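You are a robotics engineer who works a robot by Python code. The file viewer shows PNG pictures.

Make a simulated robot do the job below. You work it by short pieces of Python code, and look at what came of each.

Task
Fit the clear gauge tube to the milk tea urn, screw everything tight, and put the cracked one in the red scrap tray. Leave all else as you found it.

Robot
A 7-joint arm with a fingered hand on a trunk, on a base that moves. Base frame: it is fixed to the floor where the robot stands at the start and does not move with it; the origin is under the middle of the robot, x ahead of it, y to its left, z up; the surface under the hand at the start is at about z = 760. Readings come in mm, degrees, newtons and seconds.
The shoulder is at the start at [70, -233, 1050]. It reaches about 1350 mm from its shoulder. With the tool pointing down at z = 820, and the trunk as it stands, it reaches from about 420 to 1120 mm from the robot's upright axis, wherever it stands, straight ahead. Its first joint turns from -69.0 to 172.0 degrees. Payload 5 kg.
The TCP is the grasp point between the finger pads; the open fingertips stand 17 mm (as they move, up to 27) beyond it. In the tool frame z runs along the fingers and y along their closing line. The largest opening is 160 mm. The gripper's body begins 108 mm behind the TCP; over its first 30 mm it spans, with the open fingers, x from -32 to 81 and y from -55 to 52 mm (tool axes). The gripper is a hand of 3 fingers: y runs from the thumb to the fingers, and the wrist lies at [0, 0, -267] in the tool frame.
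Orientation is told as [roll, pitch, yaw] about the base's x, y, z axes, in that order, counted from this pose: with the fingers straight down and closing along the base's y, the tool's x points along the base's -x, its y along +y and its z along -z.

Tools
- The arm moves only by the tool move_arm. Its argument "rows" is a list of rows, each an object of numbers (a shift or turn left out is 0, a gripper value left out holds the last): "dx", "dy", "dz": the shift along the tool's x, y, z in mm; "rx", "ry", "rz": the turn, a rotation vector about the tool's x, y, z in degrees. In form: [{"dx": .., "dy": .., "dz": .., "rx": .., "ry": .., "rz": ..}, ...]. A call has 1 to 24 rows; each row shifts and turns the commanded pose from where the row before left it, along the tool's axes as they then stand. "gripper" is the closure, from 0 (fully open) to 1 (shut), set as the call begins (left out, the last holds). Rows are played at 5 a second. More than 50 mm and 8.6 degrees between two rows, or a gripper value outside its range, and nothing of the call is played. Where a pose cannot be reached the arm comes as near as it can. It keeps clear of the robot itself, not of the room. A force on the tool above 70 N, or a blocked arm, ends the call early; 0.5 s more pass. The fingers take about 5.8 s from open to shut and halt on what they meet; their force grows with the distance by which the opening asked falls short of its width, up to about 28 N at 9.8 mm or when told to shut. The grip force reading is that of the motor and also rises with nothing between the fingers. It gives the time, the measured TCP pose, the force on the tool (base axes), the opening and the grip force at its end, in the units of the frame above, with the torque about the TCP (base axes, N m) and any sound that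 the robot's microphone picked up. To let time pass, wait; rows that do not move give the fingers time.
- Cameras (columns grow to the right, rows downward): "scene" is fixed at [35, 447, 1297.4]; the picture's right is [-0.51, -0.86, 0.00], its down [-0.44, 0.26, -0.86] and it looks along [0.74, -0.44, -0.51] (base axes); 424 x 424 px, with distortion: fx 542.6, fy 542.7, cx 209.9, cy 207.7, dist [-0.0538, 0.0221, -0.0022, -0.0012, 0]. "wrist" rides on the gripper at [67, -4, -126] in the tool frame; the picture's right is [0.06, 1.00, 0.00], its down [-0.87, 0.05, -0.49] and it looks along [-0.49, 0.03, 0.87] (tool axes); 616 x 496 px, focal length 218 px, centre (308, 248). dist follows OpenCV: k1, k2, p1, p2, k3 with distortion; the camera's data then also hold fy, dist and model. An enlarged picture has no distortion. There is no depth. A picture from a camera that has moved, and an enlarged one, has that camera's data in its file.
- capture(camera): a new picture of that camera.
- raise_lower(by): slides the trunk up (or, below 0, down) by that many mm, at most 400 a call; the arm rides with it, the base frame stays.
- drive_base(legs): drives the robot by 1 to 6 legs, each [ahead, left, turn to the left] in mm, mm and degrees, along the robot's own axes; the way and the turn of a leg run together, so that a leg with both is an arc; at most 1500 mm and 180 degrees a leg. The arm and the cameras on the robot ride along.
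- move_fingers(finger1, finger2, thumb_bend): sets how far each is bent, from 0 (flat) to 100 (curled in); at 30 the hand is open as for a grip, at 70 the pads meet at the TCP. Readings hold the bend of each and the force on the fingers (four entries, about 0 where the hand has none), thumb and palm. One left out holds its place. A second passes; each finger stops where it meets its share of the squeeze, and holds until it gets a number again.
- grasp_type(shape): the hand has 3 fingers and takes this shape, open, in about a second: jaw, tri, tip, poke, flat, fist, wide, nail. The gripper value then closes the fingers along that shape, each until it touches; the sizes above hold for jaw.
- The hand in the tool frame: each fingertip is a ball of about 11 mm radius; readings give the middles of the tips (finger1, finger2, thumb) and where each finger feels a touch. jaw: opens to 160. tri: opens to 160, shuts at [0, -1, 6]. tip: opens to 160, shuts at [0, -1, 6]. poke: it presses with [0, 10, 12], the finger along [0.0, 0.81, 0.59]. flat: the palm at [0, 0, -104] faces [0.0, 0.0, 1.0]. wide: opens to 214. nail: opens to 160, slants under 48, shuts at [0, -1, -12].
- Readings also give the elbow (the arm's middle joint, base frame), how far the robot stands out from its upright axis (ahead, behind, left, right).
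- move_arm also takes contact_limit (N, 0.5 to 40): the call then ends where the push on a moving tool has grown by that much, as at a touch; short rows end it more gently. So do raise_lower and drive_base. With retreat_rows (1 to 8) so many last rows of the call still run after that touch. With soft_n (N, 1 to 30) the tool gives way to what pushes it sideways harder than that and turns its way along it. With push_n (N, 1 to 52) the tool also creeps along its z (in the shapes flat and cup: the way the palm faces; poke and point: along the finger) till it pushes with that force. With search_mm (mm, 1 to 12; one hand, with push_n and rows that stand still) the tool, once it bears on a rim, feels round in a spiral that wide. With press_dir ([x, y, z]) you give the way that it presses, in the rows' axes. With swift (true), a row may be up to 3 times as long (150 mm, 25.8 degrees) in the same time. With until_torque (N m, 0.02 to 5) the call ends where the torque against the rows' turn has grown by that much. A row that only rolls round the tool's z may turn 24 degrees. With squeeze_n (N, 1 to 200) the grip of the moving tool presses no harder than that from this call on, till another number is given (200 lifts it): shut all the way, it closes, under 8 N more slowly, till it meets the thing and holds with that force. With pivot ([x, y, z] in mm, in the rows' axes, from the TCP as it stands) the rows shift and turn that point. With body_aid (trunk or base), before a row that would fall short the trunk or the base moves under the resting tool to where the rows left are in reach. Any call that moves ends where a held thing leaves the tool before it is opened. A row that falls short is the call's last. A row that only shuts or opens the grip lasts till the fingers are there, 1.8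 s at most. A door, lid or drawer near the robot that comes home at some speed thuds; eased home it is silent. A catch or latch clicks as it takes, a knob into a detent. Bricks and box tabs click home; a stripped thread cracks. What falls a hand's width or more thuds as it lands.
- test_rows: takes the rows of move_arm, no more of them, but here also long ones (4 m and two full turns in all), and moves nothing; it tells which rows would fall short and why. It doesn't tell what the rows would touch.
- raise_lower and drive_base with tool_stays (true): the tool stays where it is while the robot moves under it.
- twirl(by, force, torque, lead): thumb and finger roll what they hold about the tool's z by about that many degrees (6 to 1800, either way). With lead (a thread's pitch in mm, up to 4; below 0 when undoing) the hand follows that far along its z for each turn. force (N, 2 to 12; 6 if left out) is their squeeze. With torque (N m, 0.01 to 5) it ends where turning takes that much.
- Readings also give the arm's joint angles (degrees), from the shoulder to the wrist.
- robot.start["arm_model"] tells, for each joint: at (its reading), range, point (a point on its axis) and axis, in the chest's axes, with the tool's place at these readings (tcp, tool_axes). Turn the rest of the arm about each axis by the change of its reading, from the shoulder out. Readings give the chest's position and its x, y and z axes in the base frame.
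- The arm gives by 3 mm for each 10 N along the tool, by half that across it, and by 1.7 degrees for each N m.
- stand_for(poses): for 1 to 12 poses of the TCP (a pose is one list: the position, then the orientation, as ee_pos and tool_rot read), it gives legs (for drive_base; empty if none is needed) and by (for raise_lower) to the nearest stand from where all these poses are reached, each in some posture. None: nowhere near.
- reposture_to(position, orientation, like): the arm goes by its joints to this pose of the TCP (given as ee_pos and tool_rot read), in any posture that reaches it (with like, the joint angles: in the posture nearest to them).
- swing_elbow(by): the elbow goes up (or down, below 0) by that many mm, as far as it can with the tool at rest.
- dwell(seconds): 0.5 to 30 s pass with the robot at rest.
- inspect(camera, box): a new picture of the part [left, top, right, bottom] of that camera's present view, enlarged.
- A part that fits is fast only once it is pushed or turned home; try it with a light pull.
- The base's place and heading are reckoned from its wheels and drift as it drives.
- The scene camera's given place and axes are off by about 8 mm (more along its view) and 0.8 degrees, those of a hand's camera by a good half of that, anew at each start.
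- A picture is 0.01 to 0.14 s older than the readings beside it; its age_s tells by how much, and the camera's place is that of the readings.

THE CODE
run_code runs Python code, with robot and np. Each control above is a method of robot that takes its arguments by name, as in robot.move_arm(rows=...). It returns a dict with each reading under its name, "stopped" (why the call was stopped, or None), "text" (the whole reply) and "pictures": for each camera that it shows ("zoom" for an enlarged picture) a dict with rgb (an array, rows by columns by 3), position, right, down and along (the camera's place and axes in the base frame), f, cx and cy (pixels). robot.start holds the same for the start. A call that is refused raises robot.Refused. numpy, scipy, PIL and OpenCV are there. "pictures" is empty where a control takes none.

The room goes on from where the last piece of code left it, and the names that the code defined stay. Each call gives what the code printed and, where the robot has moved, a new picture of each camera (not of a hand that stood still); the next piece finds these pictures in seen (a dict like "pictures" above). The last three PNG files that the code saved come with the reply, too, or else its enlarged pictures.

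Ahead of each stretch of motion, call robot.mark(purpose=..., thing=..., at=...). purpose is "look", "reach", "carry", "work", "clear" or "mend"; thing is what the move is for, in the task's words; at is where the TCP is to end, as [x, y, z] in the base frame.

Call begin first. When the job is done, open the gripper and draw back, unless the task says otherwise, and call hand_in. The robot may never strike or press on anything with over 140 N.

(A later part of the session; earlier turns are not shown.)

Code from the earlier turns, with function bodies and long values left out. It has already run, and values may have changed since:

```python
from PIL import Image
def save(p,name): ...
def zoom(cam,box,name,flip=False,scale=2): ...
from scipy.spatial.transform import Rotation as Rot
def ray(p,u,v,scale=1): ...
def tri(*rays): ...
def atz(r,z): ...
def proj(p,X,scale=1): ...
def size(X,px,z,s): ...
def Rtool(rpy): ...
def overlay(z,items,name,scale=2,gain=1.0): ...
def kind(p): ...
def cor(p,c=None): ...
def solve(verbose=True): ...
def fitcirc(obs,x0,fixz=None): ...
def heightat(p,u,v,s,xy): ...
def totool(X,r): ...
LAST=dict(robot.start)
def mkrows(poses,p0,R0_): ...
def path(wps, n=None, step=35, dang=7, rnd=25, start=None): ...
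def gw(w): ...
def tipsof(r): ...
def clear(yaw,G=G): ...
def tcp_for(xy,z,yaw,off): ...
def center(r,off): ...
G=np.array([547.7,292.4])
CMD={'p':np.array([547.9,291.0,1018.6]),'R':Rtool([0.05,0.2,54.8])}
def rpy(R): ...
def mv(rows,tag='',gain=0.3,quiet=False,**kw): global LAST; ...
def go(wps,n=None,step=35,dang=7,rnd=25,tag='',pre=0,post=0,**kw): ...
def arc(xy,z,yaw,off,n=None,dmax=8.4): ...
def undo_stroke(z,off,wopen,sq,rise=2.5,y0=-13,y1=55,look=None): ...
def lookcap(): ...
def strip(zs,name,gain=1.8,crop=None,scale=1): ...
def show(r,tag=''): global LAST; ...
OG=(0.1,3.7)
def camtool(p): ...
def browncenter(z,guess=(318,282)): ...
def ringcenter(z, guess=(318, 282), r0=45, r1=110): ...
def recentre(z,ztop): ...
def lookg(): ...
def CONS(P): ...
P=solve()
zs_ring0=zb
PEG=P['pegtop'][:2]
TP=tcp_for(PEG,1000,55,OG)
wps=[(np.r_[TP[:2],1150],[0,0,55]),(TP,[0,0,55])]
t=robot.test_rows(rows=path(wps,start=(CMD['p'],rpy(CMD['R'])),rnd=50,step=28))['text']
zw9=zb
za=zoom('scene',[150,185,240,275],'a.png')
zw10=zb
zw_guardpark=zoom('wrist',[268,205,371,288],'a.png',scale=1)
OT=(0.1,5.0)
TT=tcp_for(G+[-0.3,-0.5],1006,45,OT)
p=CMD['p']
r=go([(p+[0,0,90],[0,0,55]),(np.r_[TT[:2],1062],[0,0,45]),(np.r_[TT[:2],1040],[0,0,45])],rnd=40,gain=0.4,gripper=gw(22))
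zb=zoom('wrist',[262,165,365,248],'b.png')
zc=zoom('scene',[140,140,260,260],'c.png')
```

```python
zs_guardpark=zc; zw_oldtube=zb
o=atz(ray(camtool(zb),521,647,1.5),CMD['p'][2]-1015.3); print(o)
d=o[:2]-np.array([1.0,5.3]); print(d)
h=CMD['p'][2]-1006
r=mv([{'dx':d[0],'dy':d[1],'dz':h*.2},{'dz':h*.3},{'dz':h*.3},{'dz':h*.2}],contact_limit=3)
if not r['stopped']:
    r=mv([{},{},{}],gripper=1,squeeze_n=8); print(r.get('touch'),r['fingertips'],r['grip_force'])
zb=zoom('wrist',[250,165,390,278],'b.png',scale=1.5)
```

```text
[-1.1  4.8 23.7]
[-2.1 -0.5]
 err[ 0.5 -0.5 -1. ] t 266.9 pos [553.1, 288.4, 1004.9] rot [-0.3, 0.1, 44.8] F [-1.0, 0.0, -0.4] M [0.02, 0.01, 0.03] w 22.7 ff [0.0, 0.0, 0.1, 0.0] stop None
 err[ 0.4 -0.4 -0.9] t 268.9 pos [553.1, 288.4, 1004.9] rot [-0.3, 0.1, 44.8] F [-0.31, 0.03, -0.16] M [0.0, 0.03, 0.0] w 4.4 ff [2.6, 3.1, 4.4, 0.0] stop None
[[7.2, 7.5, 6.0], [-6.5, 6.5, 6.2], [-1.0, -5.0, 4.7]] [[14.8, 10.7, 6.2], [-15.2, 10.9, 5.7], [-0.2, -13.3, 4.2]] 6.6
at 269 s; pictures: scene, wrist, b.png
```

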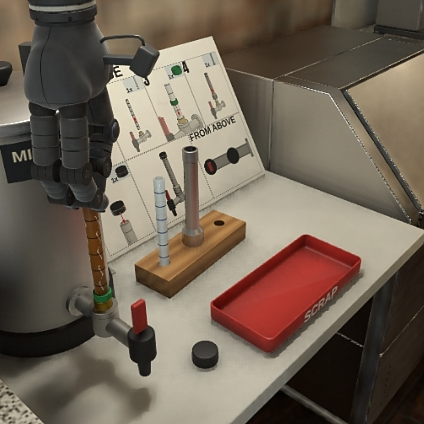

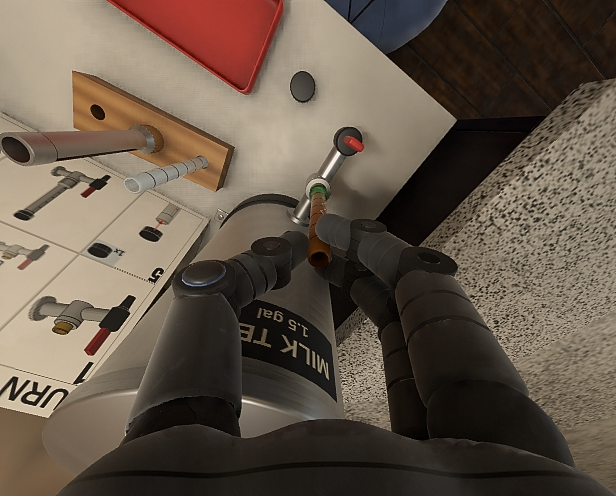

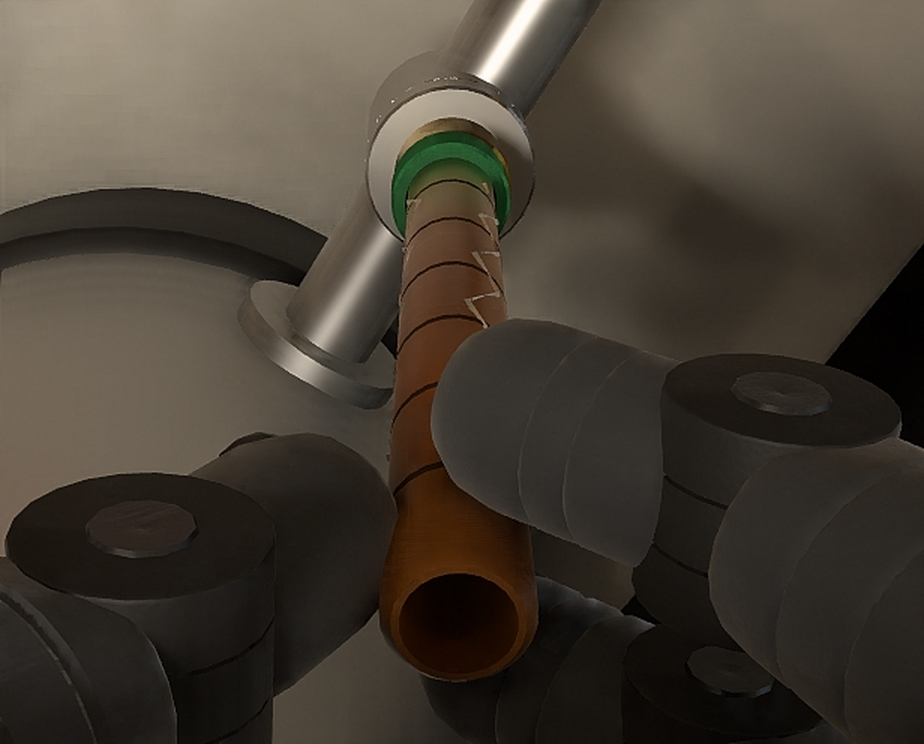

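```python
old_grip=dict(p=CMD['p'].copy(),R=CMD['R'].copy()); zw_oldheld=zb
robot.mark(purpose='carry',thing='cracked gauge tube',at=[712,26,930])
r=mv([{'dz':-2}]+[{'dz':-3.5}]*4,contact_limit=4)
z1=zoom('scene',[55,265,145,355],'a.png')
def greenc(z):
    a=z['rgb'].astype(int); m=(a[...,1]>a[...,0]+20)&(a[...,1]>a[...,2]+10); v,u=np.nonzero(m); return np.array([u.mean(),v.mean(),len(u)]).round(1)
print(greenc(zs_ring0),greenc(z1))
if not r['stopped'] and abs(greenc(z1)[1]-greenc(zs_ring0)[1])<4:
    r=mv([{'dz':-3.5}]*9,contact_limit=4)
    z2=zoom('scene',[55,265,145,355],'a.png'); print(greenc(z2))
    zb=zoom('wrist',[262,140,365,223],'b.png',scale=1.5)
```

```text
err[ 0.7  0.4 -0.3] t 270.4 pos [553.6, 289.1, 1021.6] rot [-0.3, 0.0, 44.7] F [0.4, -0.6, 0.6] M [0.0, -0.01, -0.01] w 4.7 ff [3.2, 4.1, 6.1, 0.0] stop None
[ 227.   147.2 3501. ] [ 225.6  147.3 3512. ]
 err[ 0.5 -0.3 -0.6] t 272.6 pos [553.2, 288.7, 1052.2] rot [-0.3, 0.0, 44.7] F [-0.7, 0.3, -1.3] M [0.01, 0.02, -0.01] w 4.8 ff [3.3, 4.1, 6.1, 0.1] stop None
[ 233.  125. 4514.]
at 273 s; pictures: scene, wrist, a.png, b.png
```

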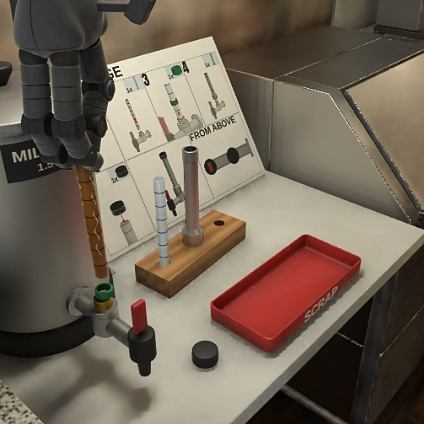

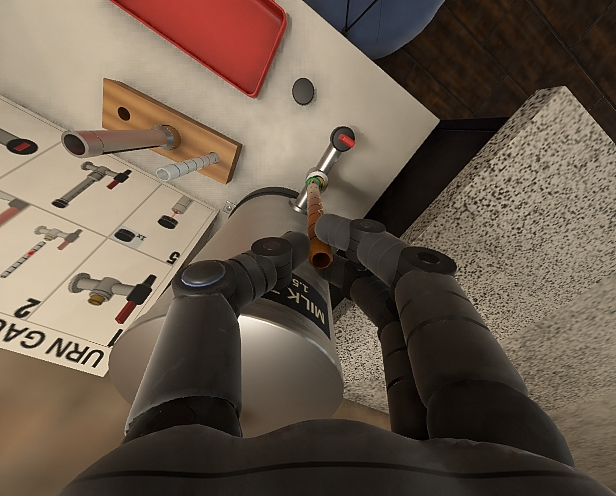

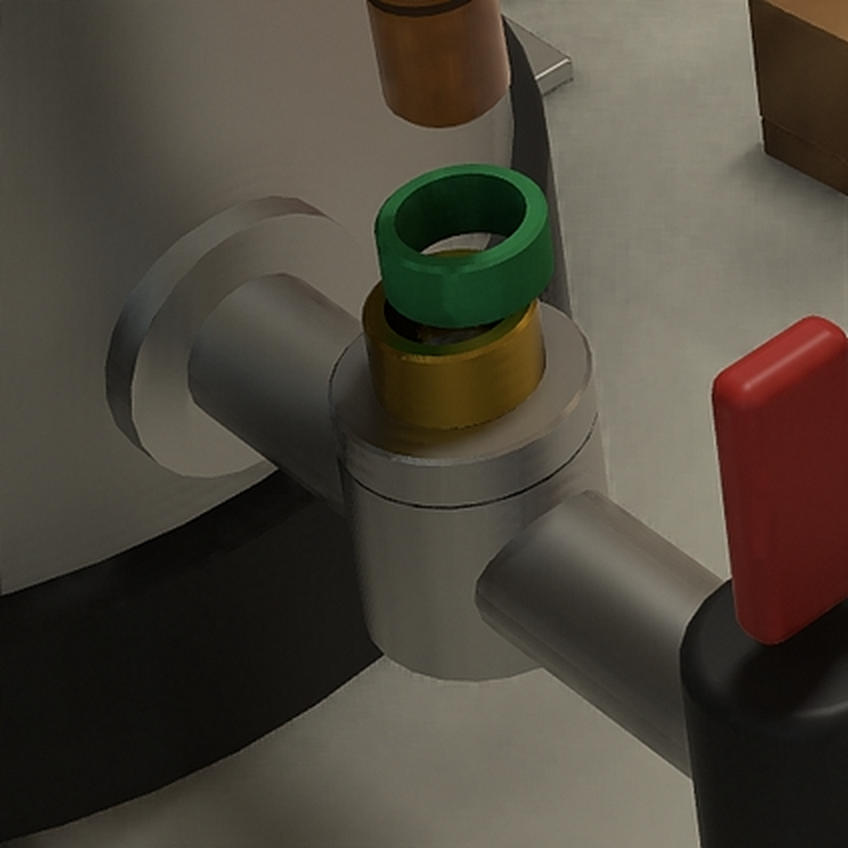

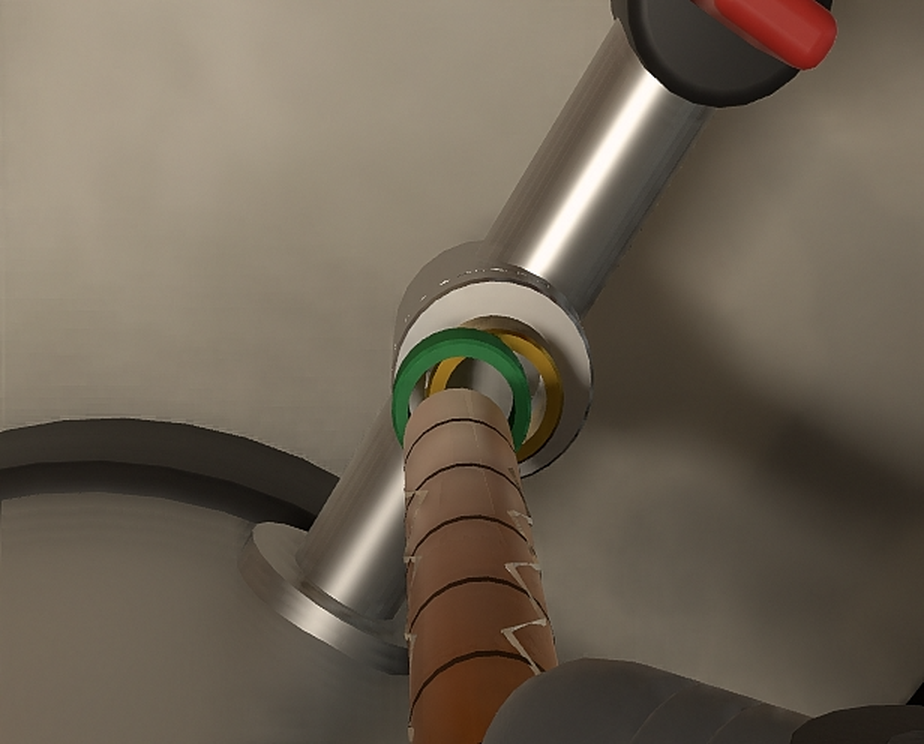

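```python
zs_ring1=z2; zw_ring1=zb
def T2(a,b): return tri(ray(cor(a[0]),*a[1:]),ray(cor(b[0]),*b[1:]))
print('collar',T2((z2,462,377,2),(zb,493,381,1.5)))
print('brass',T2((z2,452,302,2),(zb,494,397,1.5)))
print('ring',T2((z2,462,216,2),(zb,461,409,1.5)))
X,e=T2((z2,445,80,2),(zb,459,441,1.5)); print('tip',X,e,totool(X,LAST))
overlay(cor(z2),[('circ',X,8)],'a.png',gain=1.5); overlay(cor(zb),[('circ',X,8)],'b.png',scale=1.5)
print('hole from near views',atz(ray(cor(zw9),145,126,1.5),792.7),atz(ray(cor(zw10),66,146,1.5),792.7),'tubehole',atz(ray(cor(zw9),796,632,1.5),792.7))
```

```text
collar (array([548.6, 291.9, 850.5]), [0.5, 0.5])
brass (array([548.6, 291.7, 863.1]), [0.4, 0.4])
ring (array([552.3, 287.7, 873.1]), [0.5, 0.5])
tip [552.5 287.1 894.9] [0.3, 0.3] [  1.6   0.2 157.3]
hole from near views [708.5  27.7 792.7] [708.3  26.7 792.7] tubehole [656.9 158.7 792.7]
at 273 s; pictures: a.png, b.png
```

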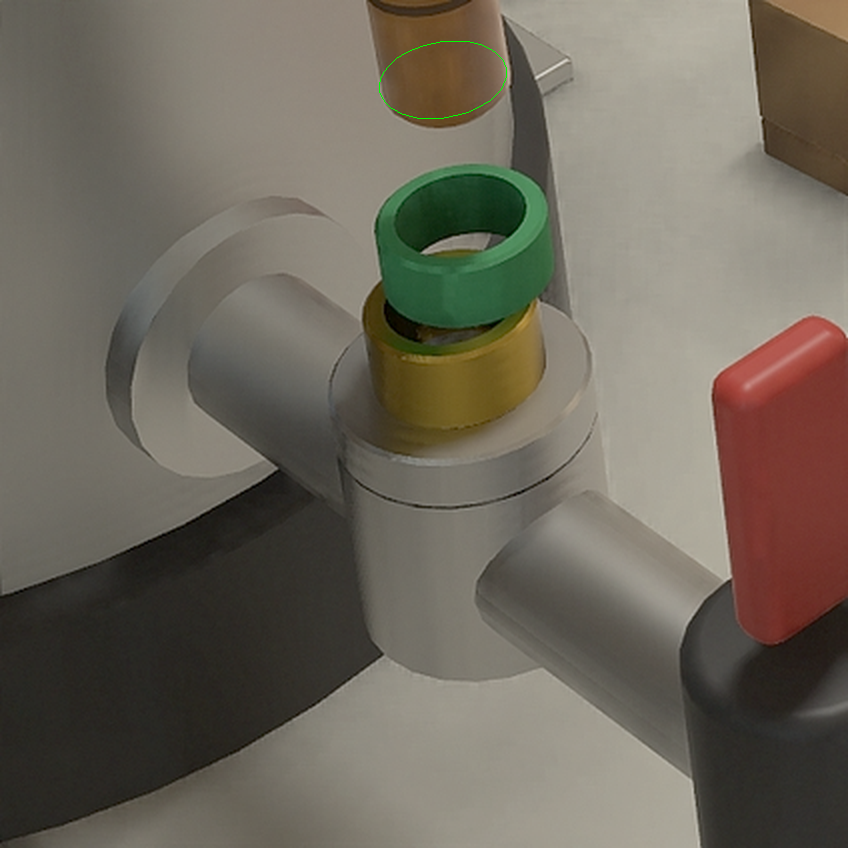

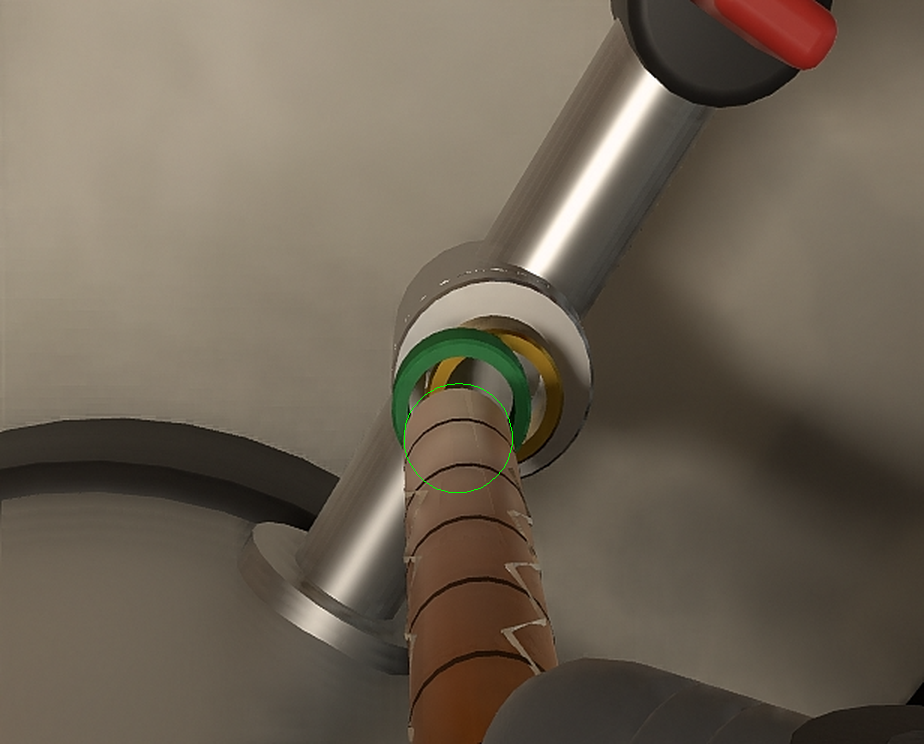

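```python
HOLE=np.array([708.4,27.2])
TH=tcp_for(HOLE,963,85,(1.3,0.2))
wps=[([583,185,1062],[0,0,58]),([650,35,1025],[0,0,80]),(np.r_[TH[:2],1000],[0,0,85]),(TH,[0,0,85])]
t=robot.test_rows(rows=path(wps,start=(CMD['p'],rpy(CMD['R'])),rnd=50,step=24))['text'];print(t)
if t.startswith('every'):
    r=go(wps,rnd=50,step=24,gain=0.4)
    za=zoom('scene',[183,180,254,251],'a.png')
    zb=zoom('wrist',[262,140,365,223],'b.png',scale=1.5)
```

```text
every row is in reach
fingertips at the last pose, as now bent (base frame): [[699.0, 15.0, 957.0], [701.0, 44.0, 957.0], [723.0, 27.0, 959.0]]
 err[ 1.4 -0.6 -0.2] t 277.3 pos [710.1, 27.8, 962.7] rot [-0.2, 0.1, 84.8] F [0.0, -0.7, -0.3] M [-0.04, 0.01, 0.02] w 4.8 ff [3.2, 4.1, 6.1, 0.1] stop None
at 277 s; pictures: scene, wrist, a.png, b.png
```

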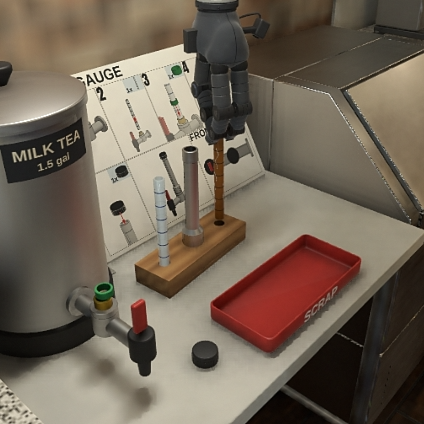

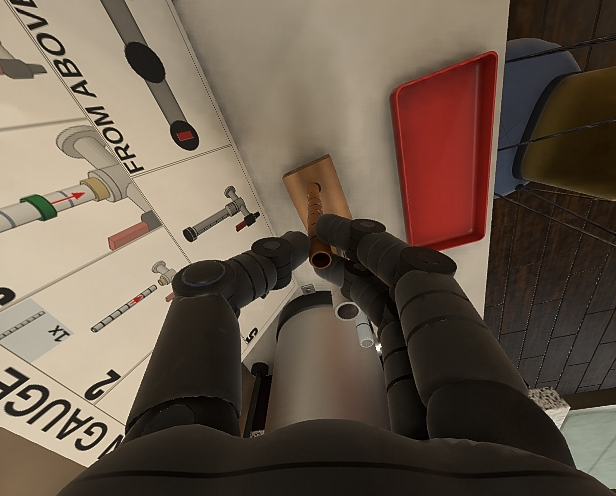

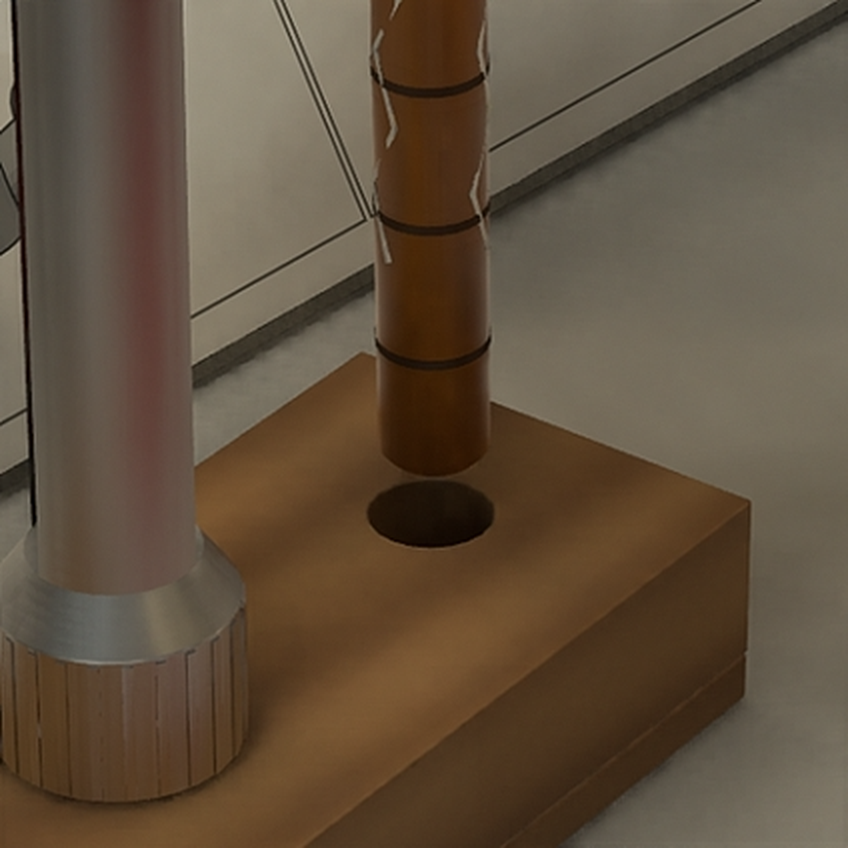

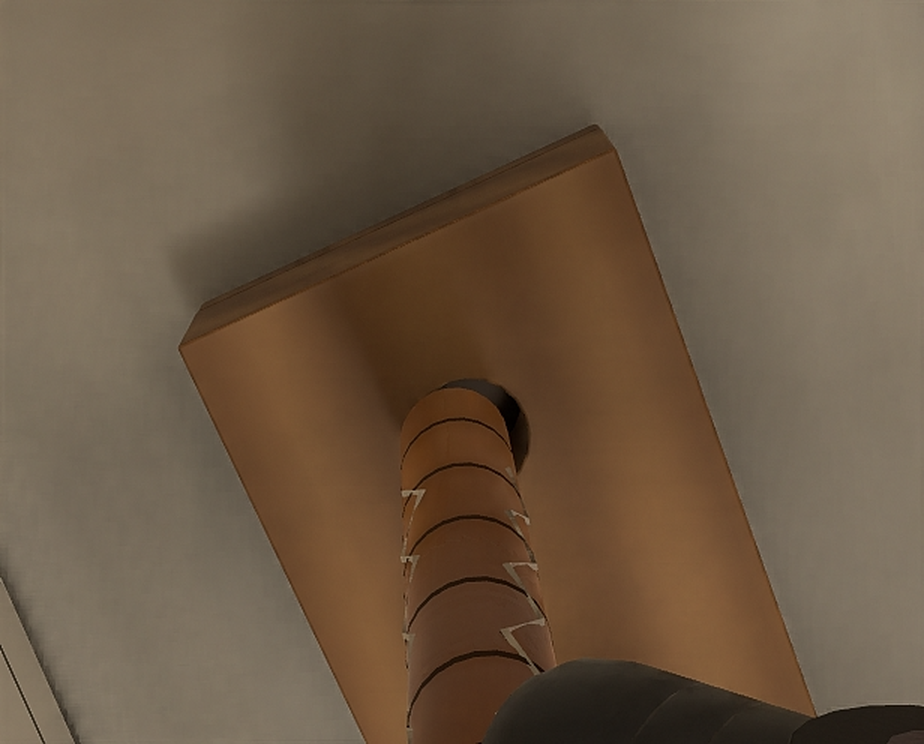

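```python
Xh,e1=T2((za,431,514,2),(zb,470,437,1.5)); Xt,e2=T2((za,436,438,2),(zb,455,441,1.5)); print(Xh,e1,Xt,e2)
d=CMD['R'].T@np.r_[(Xh-Xt)[:2],0]; print(d)
assert np.linalg.norm(d)<4
r=mv([{'dx':d[0]*.6,'dy':d[1]*.6,'dz':2},{'dx':d[0]*.4,'dy':d[1]*.4,'dz':3}]+[{'dz':3.5}]*8+[{'dz':1.5}]*6,contact_limit=2)
za=zoom('scene',[160,130,280,250],'a.png')
```

```text
[707.3  26.7 794.1] [0.1, 0.1] [709.6  24.5 805. ] [0.1, 0.1]
[-1.98775137  2.48572329 -0.00492164]
 err[-0.4  0.7  6.8] t 280.5 pos [706.5, 31.0, 928.1] rot [-0.2, 0.1, 84.8] F [-0.8, -0.5, 1.2] M [0.04, -0.02, -0.01] w 5.4 ff [3.7, 4.6, 6.6, 0.1] stop stopped in row 14: the force on the tool changed by as much as was asked; the commanded pose now lies on the row's line, as far along as the tool got
      {'stopped in row 14': "the force on the tool changed by as much as was asked; the commanded pose now lies on the row's line, as far along as the tool got"}
at 281 s; pictures: scene, wrist, a.png
```

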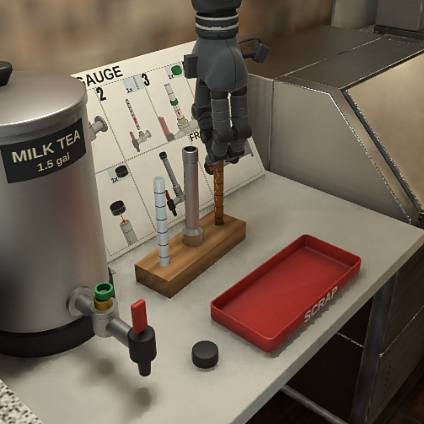

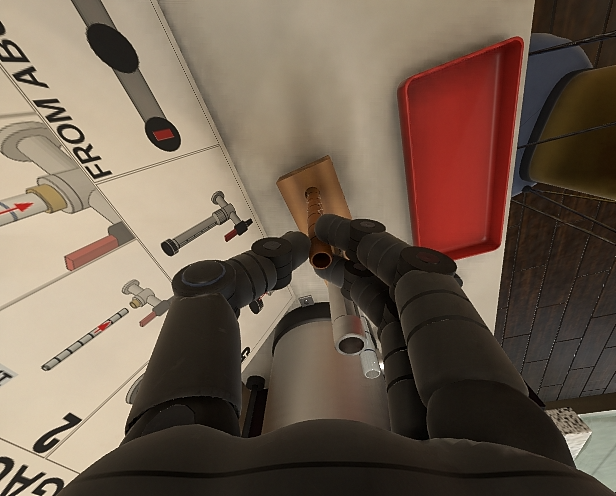

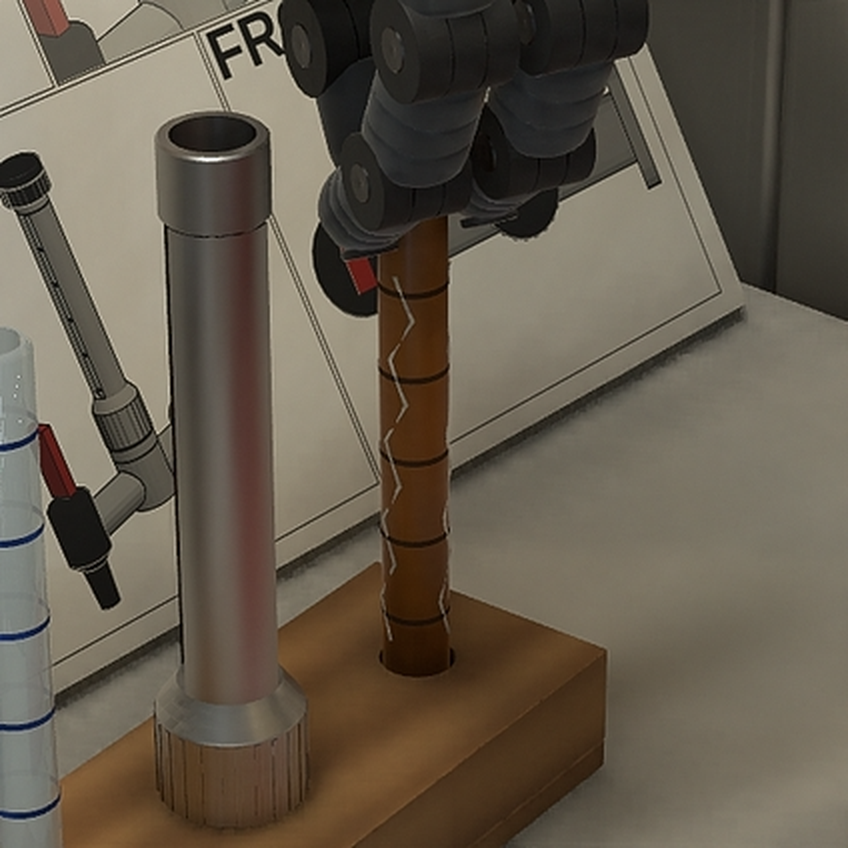

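```python
robot.mark(purpose='clear',thing='cracked gauge tube',at=[706,31,990])
r=mv([{}],gripper=gw(23))
zw_oldpark=zoom('wrist',[268,205,371,288],'a.png',scale=1)
NEW=np.array([656.3,158.3]); OT=(0.1,4.0)
TN=tcp_for(NEW,928.5,75,OT)
robot.mark(purpose='reach',thing='clear gauge tube',at=[float(v) for v in TN])
p=CMD['p']
r=go([(np.r_[p[:2],997],[0,0,85]),(np.r_[TN[:2],997],[0,0,75]),(np.r_[TN[:2],962],[0,0,75])],rnd=28,step=26,gain=0.4)
zb=zoom('wrist',[262,165,365,248],'b.png',scale=1.5)
zs_oldpark=zoom('scene',[160,130,280,250],'c.png')
```

```text
err[0.5 0.1 0.8] t 281.8 pos [707.1, 31.2, 928.7] rot [-0.2, 0.1, 84.8] F [-0.08, 0.12, 0.69] M [0.0, 0.02, 0.02] w 25.6 ff [0.0, 0.0, 0.0, 0.1] stop None
 err[ 0.8  0.5 -1. ] t 285.6 pos [661.1, 157.9, 960.9] rot [0.2, 0.0, 75.4] F [0.4, 0.3, -0.2] M [0.05, 0.02, 0.0] w 23.1 ff [0.0, 0.0, 0.0, 0.1] stop None
at 286 s; pictures: scene, wrist, a.png, b.png, c.png
```

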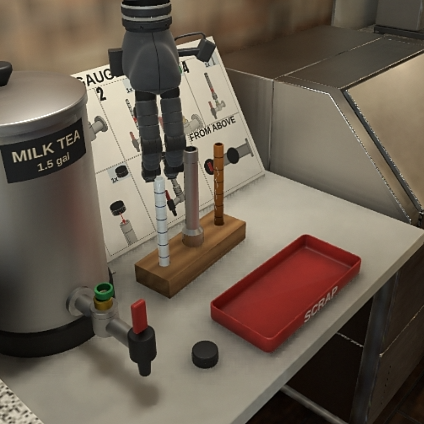

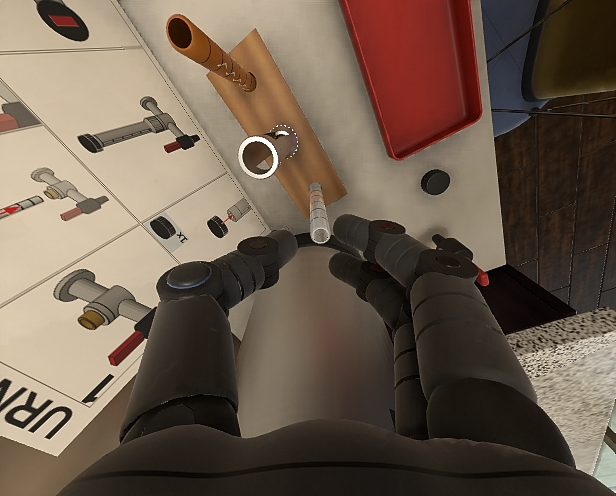

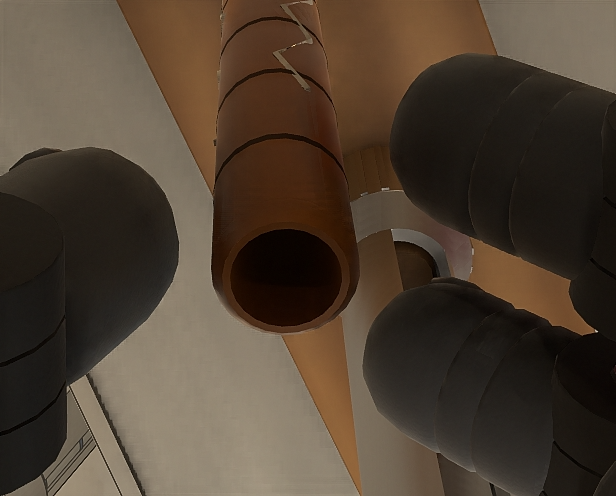

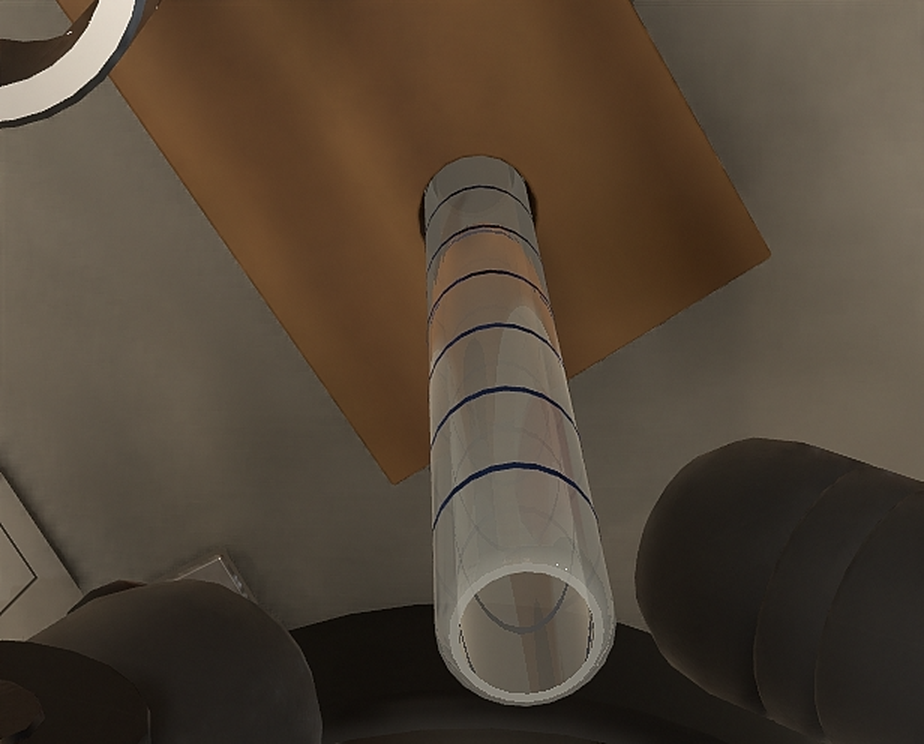

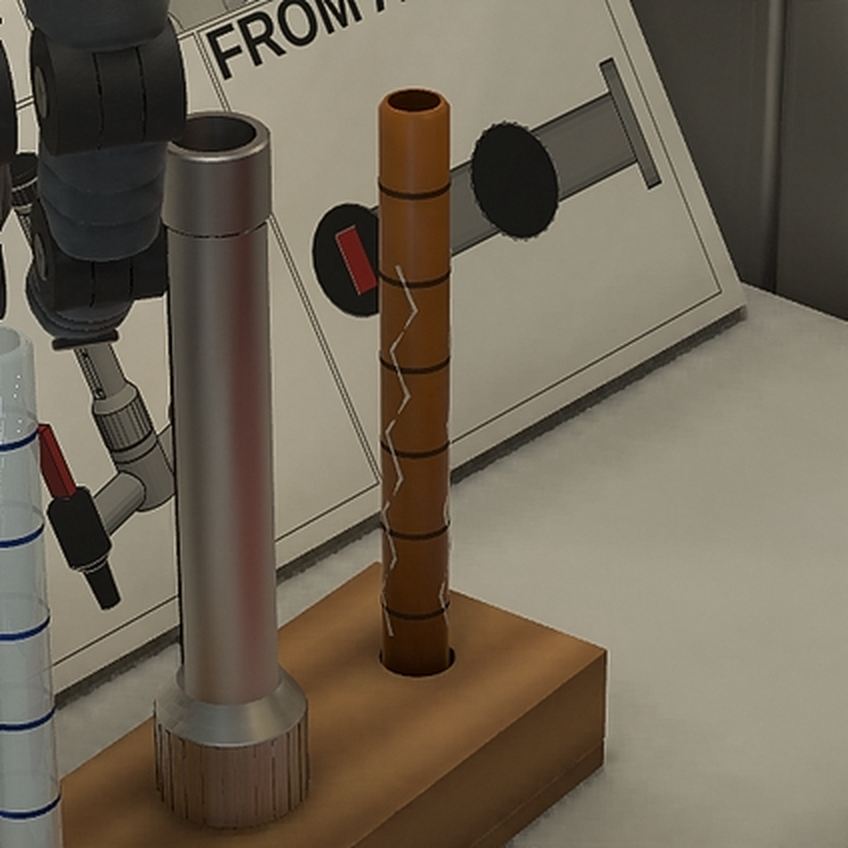

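```python
oh=atz(ray(camtool(zw_oldheld),458,621,1.5),-9.5); o=atz(ray(camtool(zb),525,633,1.5),CMD['p'][2]-938.3); print(oh,o)
d=o[:2]-oh[:2]; print(d); assert np.linalg.norm(d)<4
h=CMD['p'][2]-928.5
r=mv([{'dx':d[0],'dy':d[1],'dz':h*.2},{'dz':h*.3},{'dz':h*.3},{'dz':h*.2}],contact_limit=3)
assert not r['stopped']
r=mv([{},{}],gripper=1,squeeze_n=8); print(r.get('touch'),r['grip_force'])
assert min(r['finger forces'][i] for i in(0,1,4))>1
robot.mark(purpose='carry',thing='clear gauge tube',at=[551,290,1006])
r=mv([{'dz':-3}]+[{'dz':-5}]*7,contact_limit=4)
za=zoom('scene',[127,215,198,286],'a.png')
zb=zoom('wrist',[250,165,390,278],'b.png',scale=1.5)
```

```text
[-1.1  2.9 -9.5] [ 0.4  5.  23.3]
[1.5 2.1]
 err[-1.   0.7  2.1] t 287.5 pos [657.1, 157.4, 930.6] rot [0.1, 0.0, 75.4] F [-0.1, 0.5, 0.1] M [0.0, -0.02, -0.02] w 23.1 ff [0.0, 0.0, 0.0, 0.0] stop None
 err[-0.9  0.5  1.7] t 289.1 pos [657.0, 157.3, 930.6] rot [0.1, 0.0, 75.4] F [-0.1, 0.17, 0.35] M [0.04, 0.02, 0.0] w 4.3 ff [3.2, 3.6, 6.1, 0.0] stop None
[[7.1, 8.1, 6.1], [-6.3, 9.9, 5.9], [0.4, -2.8, 3.5]] 7.8
 err[-0.3 -1.7  1.1] t 291.1 pos [657.5, 155.1, 968.0] rot [0.1, -0.1, 75.4] F [-0.7, 0.1, -0.2] M [0.0, -0.04, 0.0] w 4.4 ff [3.3, 3.7, 6.2, 0.0] stop None
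at 291 s; pictures: scene, wrist, a.png, b.png
```

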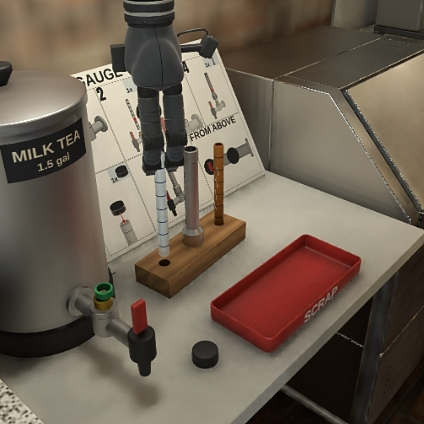

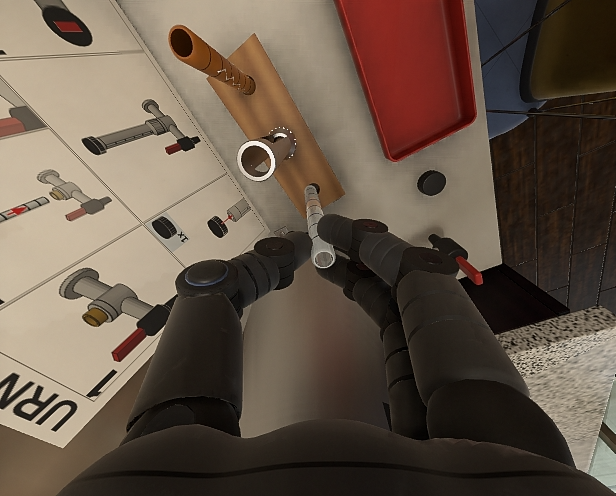

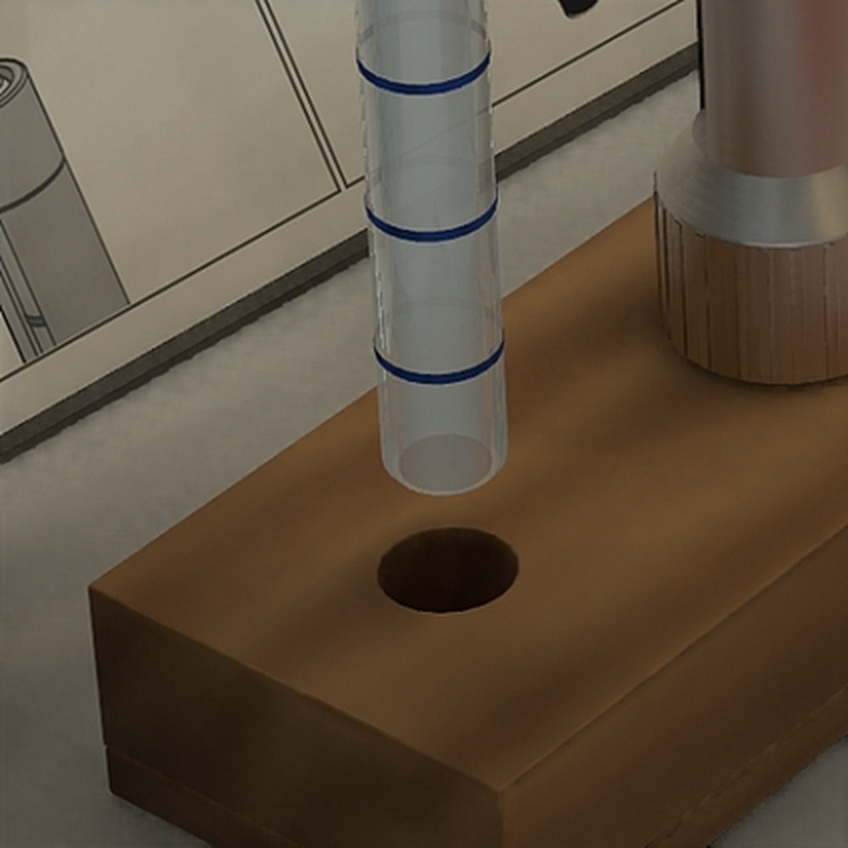

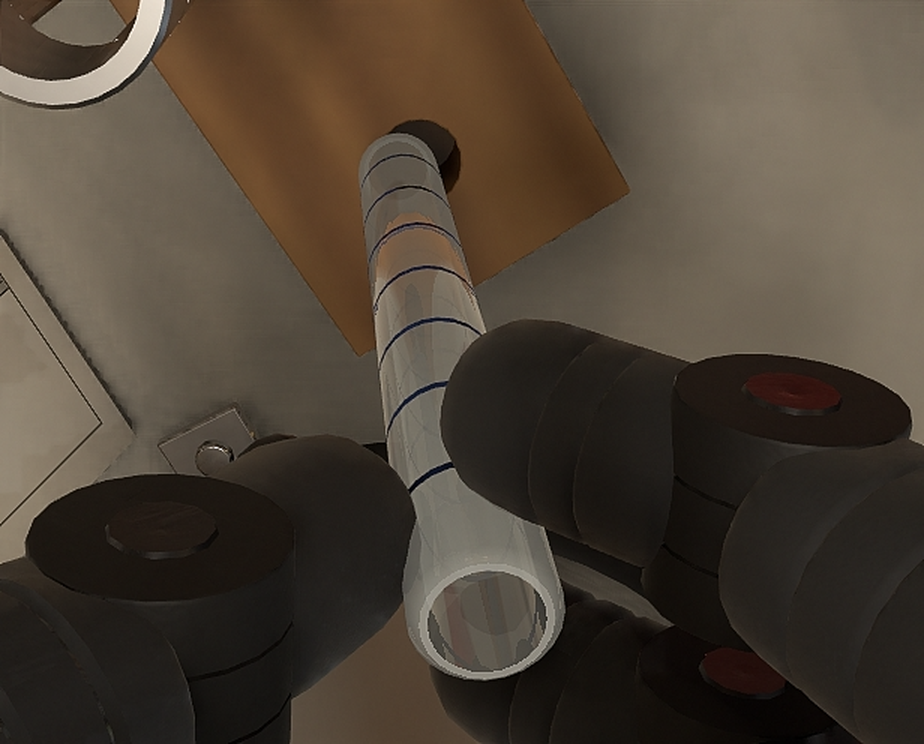

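```python
X,e=T2((za,444,464,2),(zb,399,171,1.5)); print(X,e,totool(X,LAST))
tipT=atz(ray(camtool(zb),399,171,1.5),160.5); topT=atz(ray(camtool(zb),487,621,1.5),-9.3); print(tipT,topT)
def upright(tipT,topT,yaw):
    a=(tipT-topT)/np.linalg.norm(tipT-topT); v=np.cross(a,[0,0,1])
    return Rtool([0,0,yaw])@Rot.from_rotvec(v).as_matrix()
Ru=upright(tipT,topT,30); print(rpy(Ru),Ru@(tipT-topT))
RING=np.array([551.6,288.0])
TR=np.r_[RING,882]-Ru@tipT; print(TR)
wps=[([640,163,1010],[0,0,70]),([580,205,1058],[0,0,50]),(TR+[0,0,18],rpy(Ru)),(TR,rpy(Ru))]
t=robot.test_rows(rows=path(wps,start=(CMD['p'],rpy(CMD['R'])),rnd=35,step=20))['text'];print(t)
if t.startswith('every'):
    r=go(wps,rnd=35,step=20,gain=0.4)
    za=zoom('scene',[68,255,139,326],'a.png')
    zb=zoom('wrist',[262,140,365,223],'b.png',scale=2)
```

```text
[660.6 155.1 807.2] [0.7, 0.7] [ -0.5  -3.3 160.8]
[ -0.6  -2.6 160.5] [-1.   5.8 -9.3]
[ 2.83095562 -0.13475232 29.9966703 ] [ 1.57324296e-03 -3.05153983e-03 -1.70008117e+02]
[ 553.41840944  282.8951735  1042.43068327]
every row is in reach
fingertips at the last pose, as now bent (base frame): [[535.0, 284.0, 1038.0], [560.0, 300.0, 1038.0], [559.0, 272.0, 1038.0]]
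 err[-0.5 -0.4  0.8] t 294.8 pos [552.9, 282.4, 1043.2] rot [3.1, -0.2, 30.2] F [-0.2, -0.6, 0.0] M [0.02, 0.0, 0.03] w 4.4 ff [3.2, 3.6, 6.2, 0.0] stop None
at 295 s; pictures: scene, wrist, a.png, b.png
```

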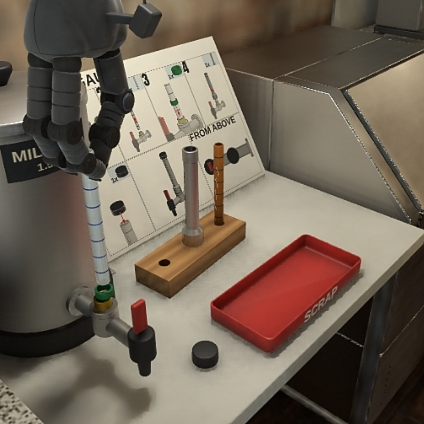

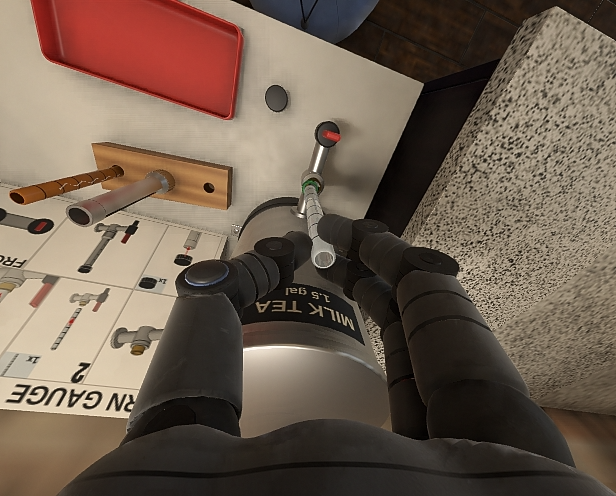

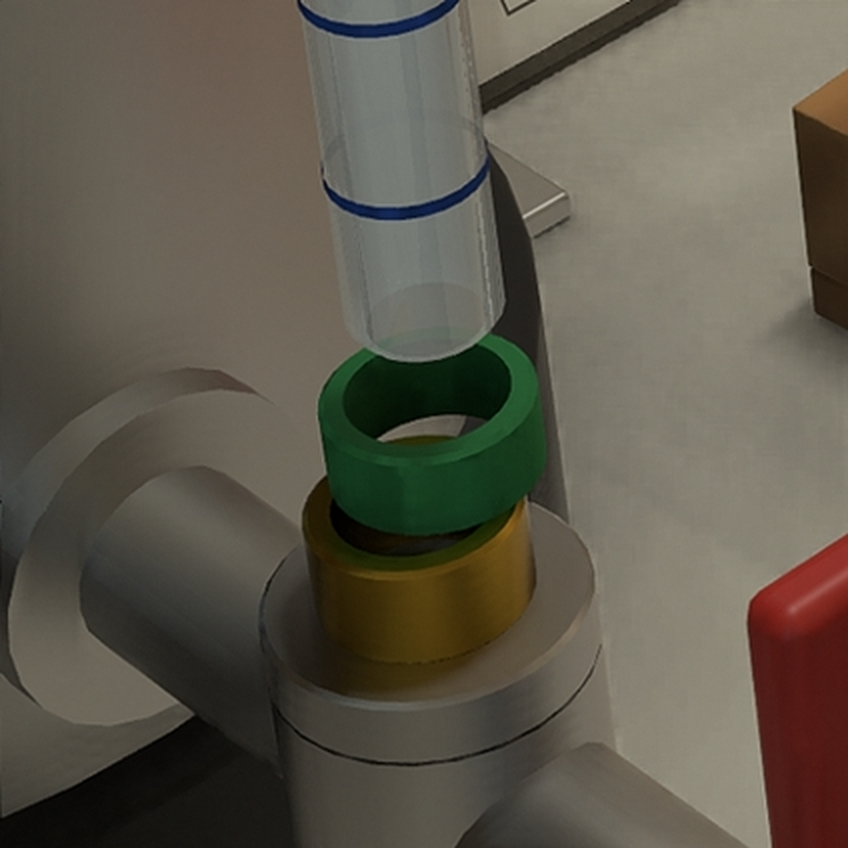

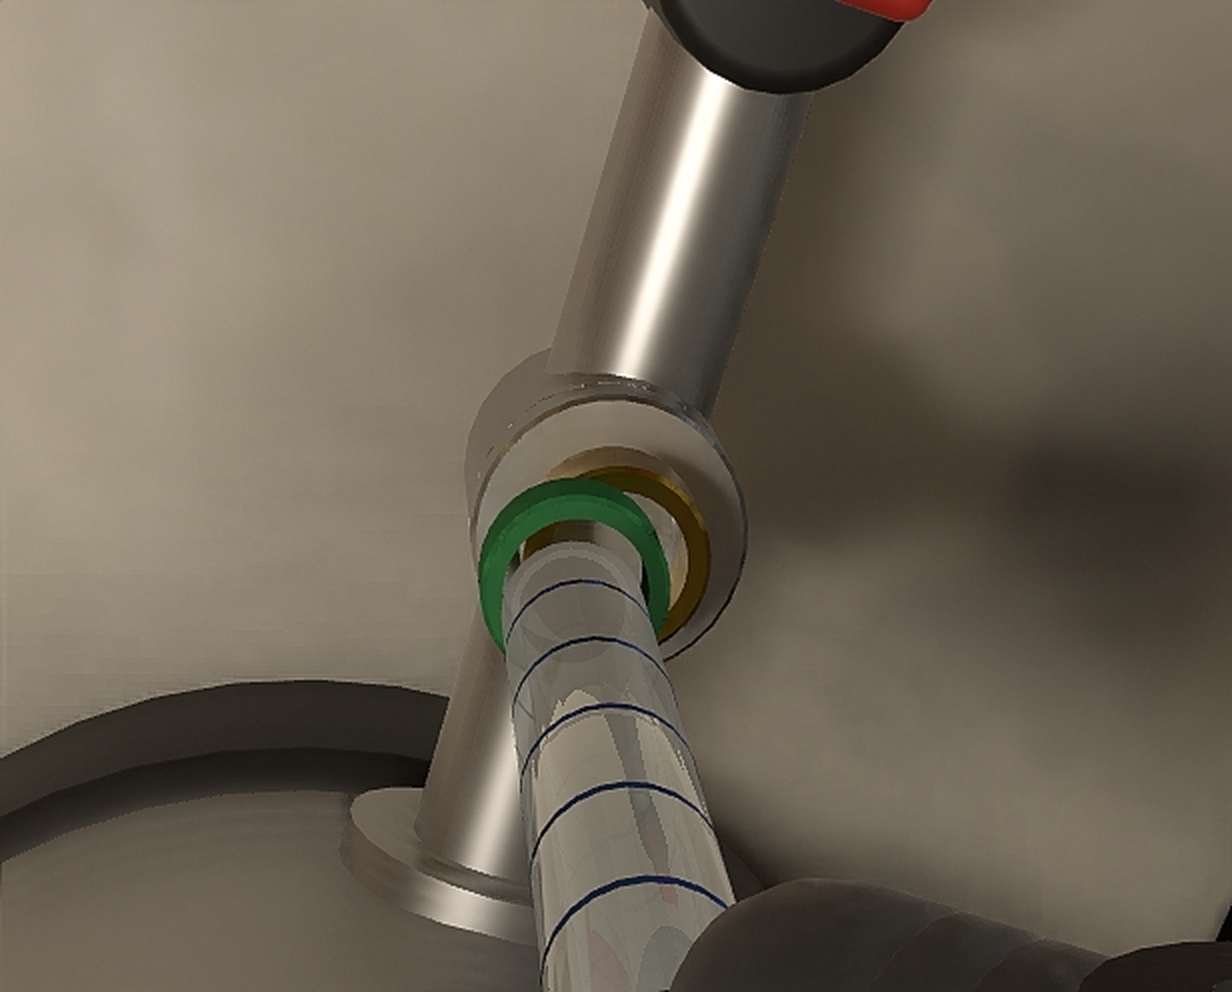

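```python
Xr,e1=T2((za,428,393,2),(zb,574.5,591,2)); Xt,e2=T2((za,425,322,2),(zb,572,609,2)); Xb,e3=T2((za,415,507,2),(zb,617,560,2))
print(Xr,e1,Xt,e2,Xb,e3)
it=[('circ',Xt,7,(255,0,0)),('circ',Xr,8.4),('circ',Xr,11),('circ',Xb,11,(0,200,255)),('circ',Xb,8.5,(0,200,255))]
overlay(cor(za),it,'a.png',gain=1.5); overlay(cor(zb),it,'b.png',scale=4)
Image.open('b.png').crop((850,750,1550,1450)).save('b.png')
```

```text
[552.3 286.6 872.4] [0.7, 0.7] [552.5 285.8 881.1] [0.7, 0.7] [548.3 290.7 862. ] [0.7, 0.7]
at 295 s; pictures: a.png, b.png
```

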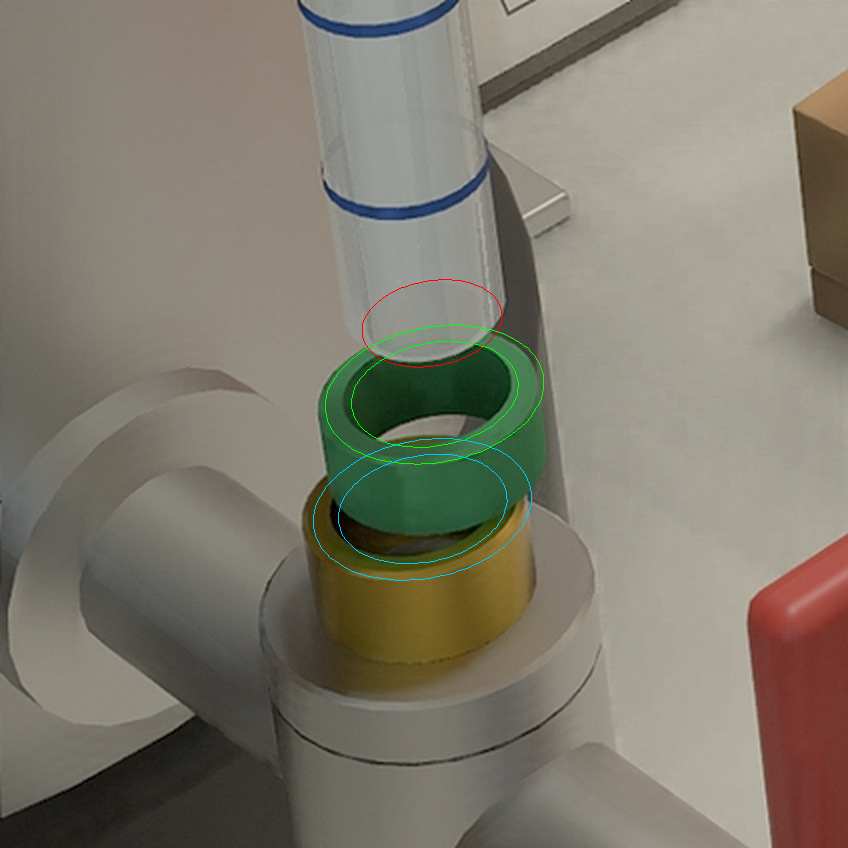

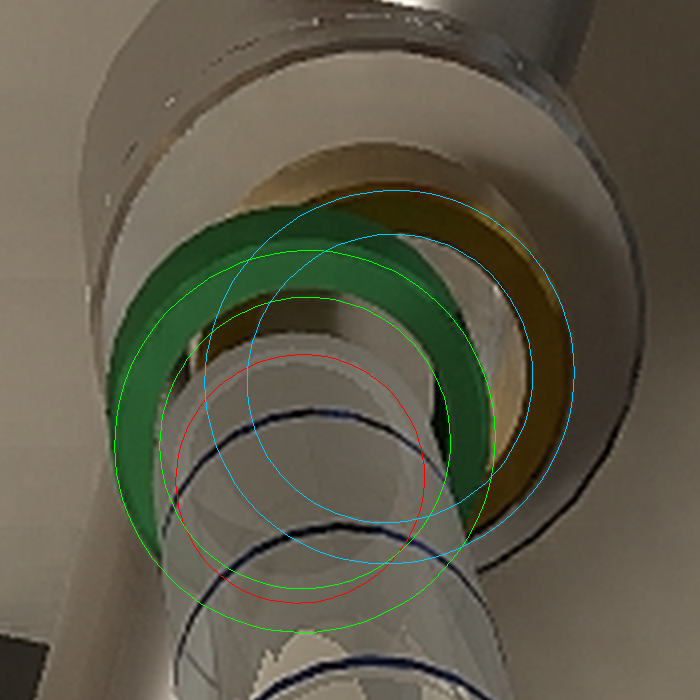

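```python
def wrows(ds): return [dict(zip(('dx','dy','dz'),[float(v) for v in CMD['R'].T@np.array(d,float)])) for d in ds]
def lookring():
    global za,zb
    za=zoom('scene',[68,255,139,326],'a.png')
    zb=zoom('wrist',[262,140,365,223],'b.png',scale=4); Image.open('b.png').crop((800,750,1600,1450)).save('b.png')
r=mv(wrows([[-0.15,0.45,-2.5],[-0.15,0.45,-2.5],[0,0,-1.7]]),contact_limit=2,gain=0.1)
lookring()
```

```text
err[ 0.7 -0.1  1.5] t 295.8 pos [553.7, 283.5, 1037.4] rot [3.1, -0.2, 30.2] F [0.3, -0.3, -0.6] M [0.0, 0.0, -0.02] w 4.4 ff [3.2, 3.7, 6.2, 0.0] stop None
at 296 s; pictures: scene, wrist, a.png, b.png
```

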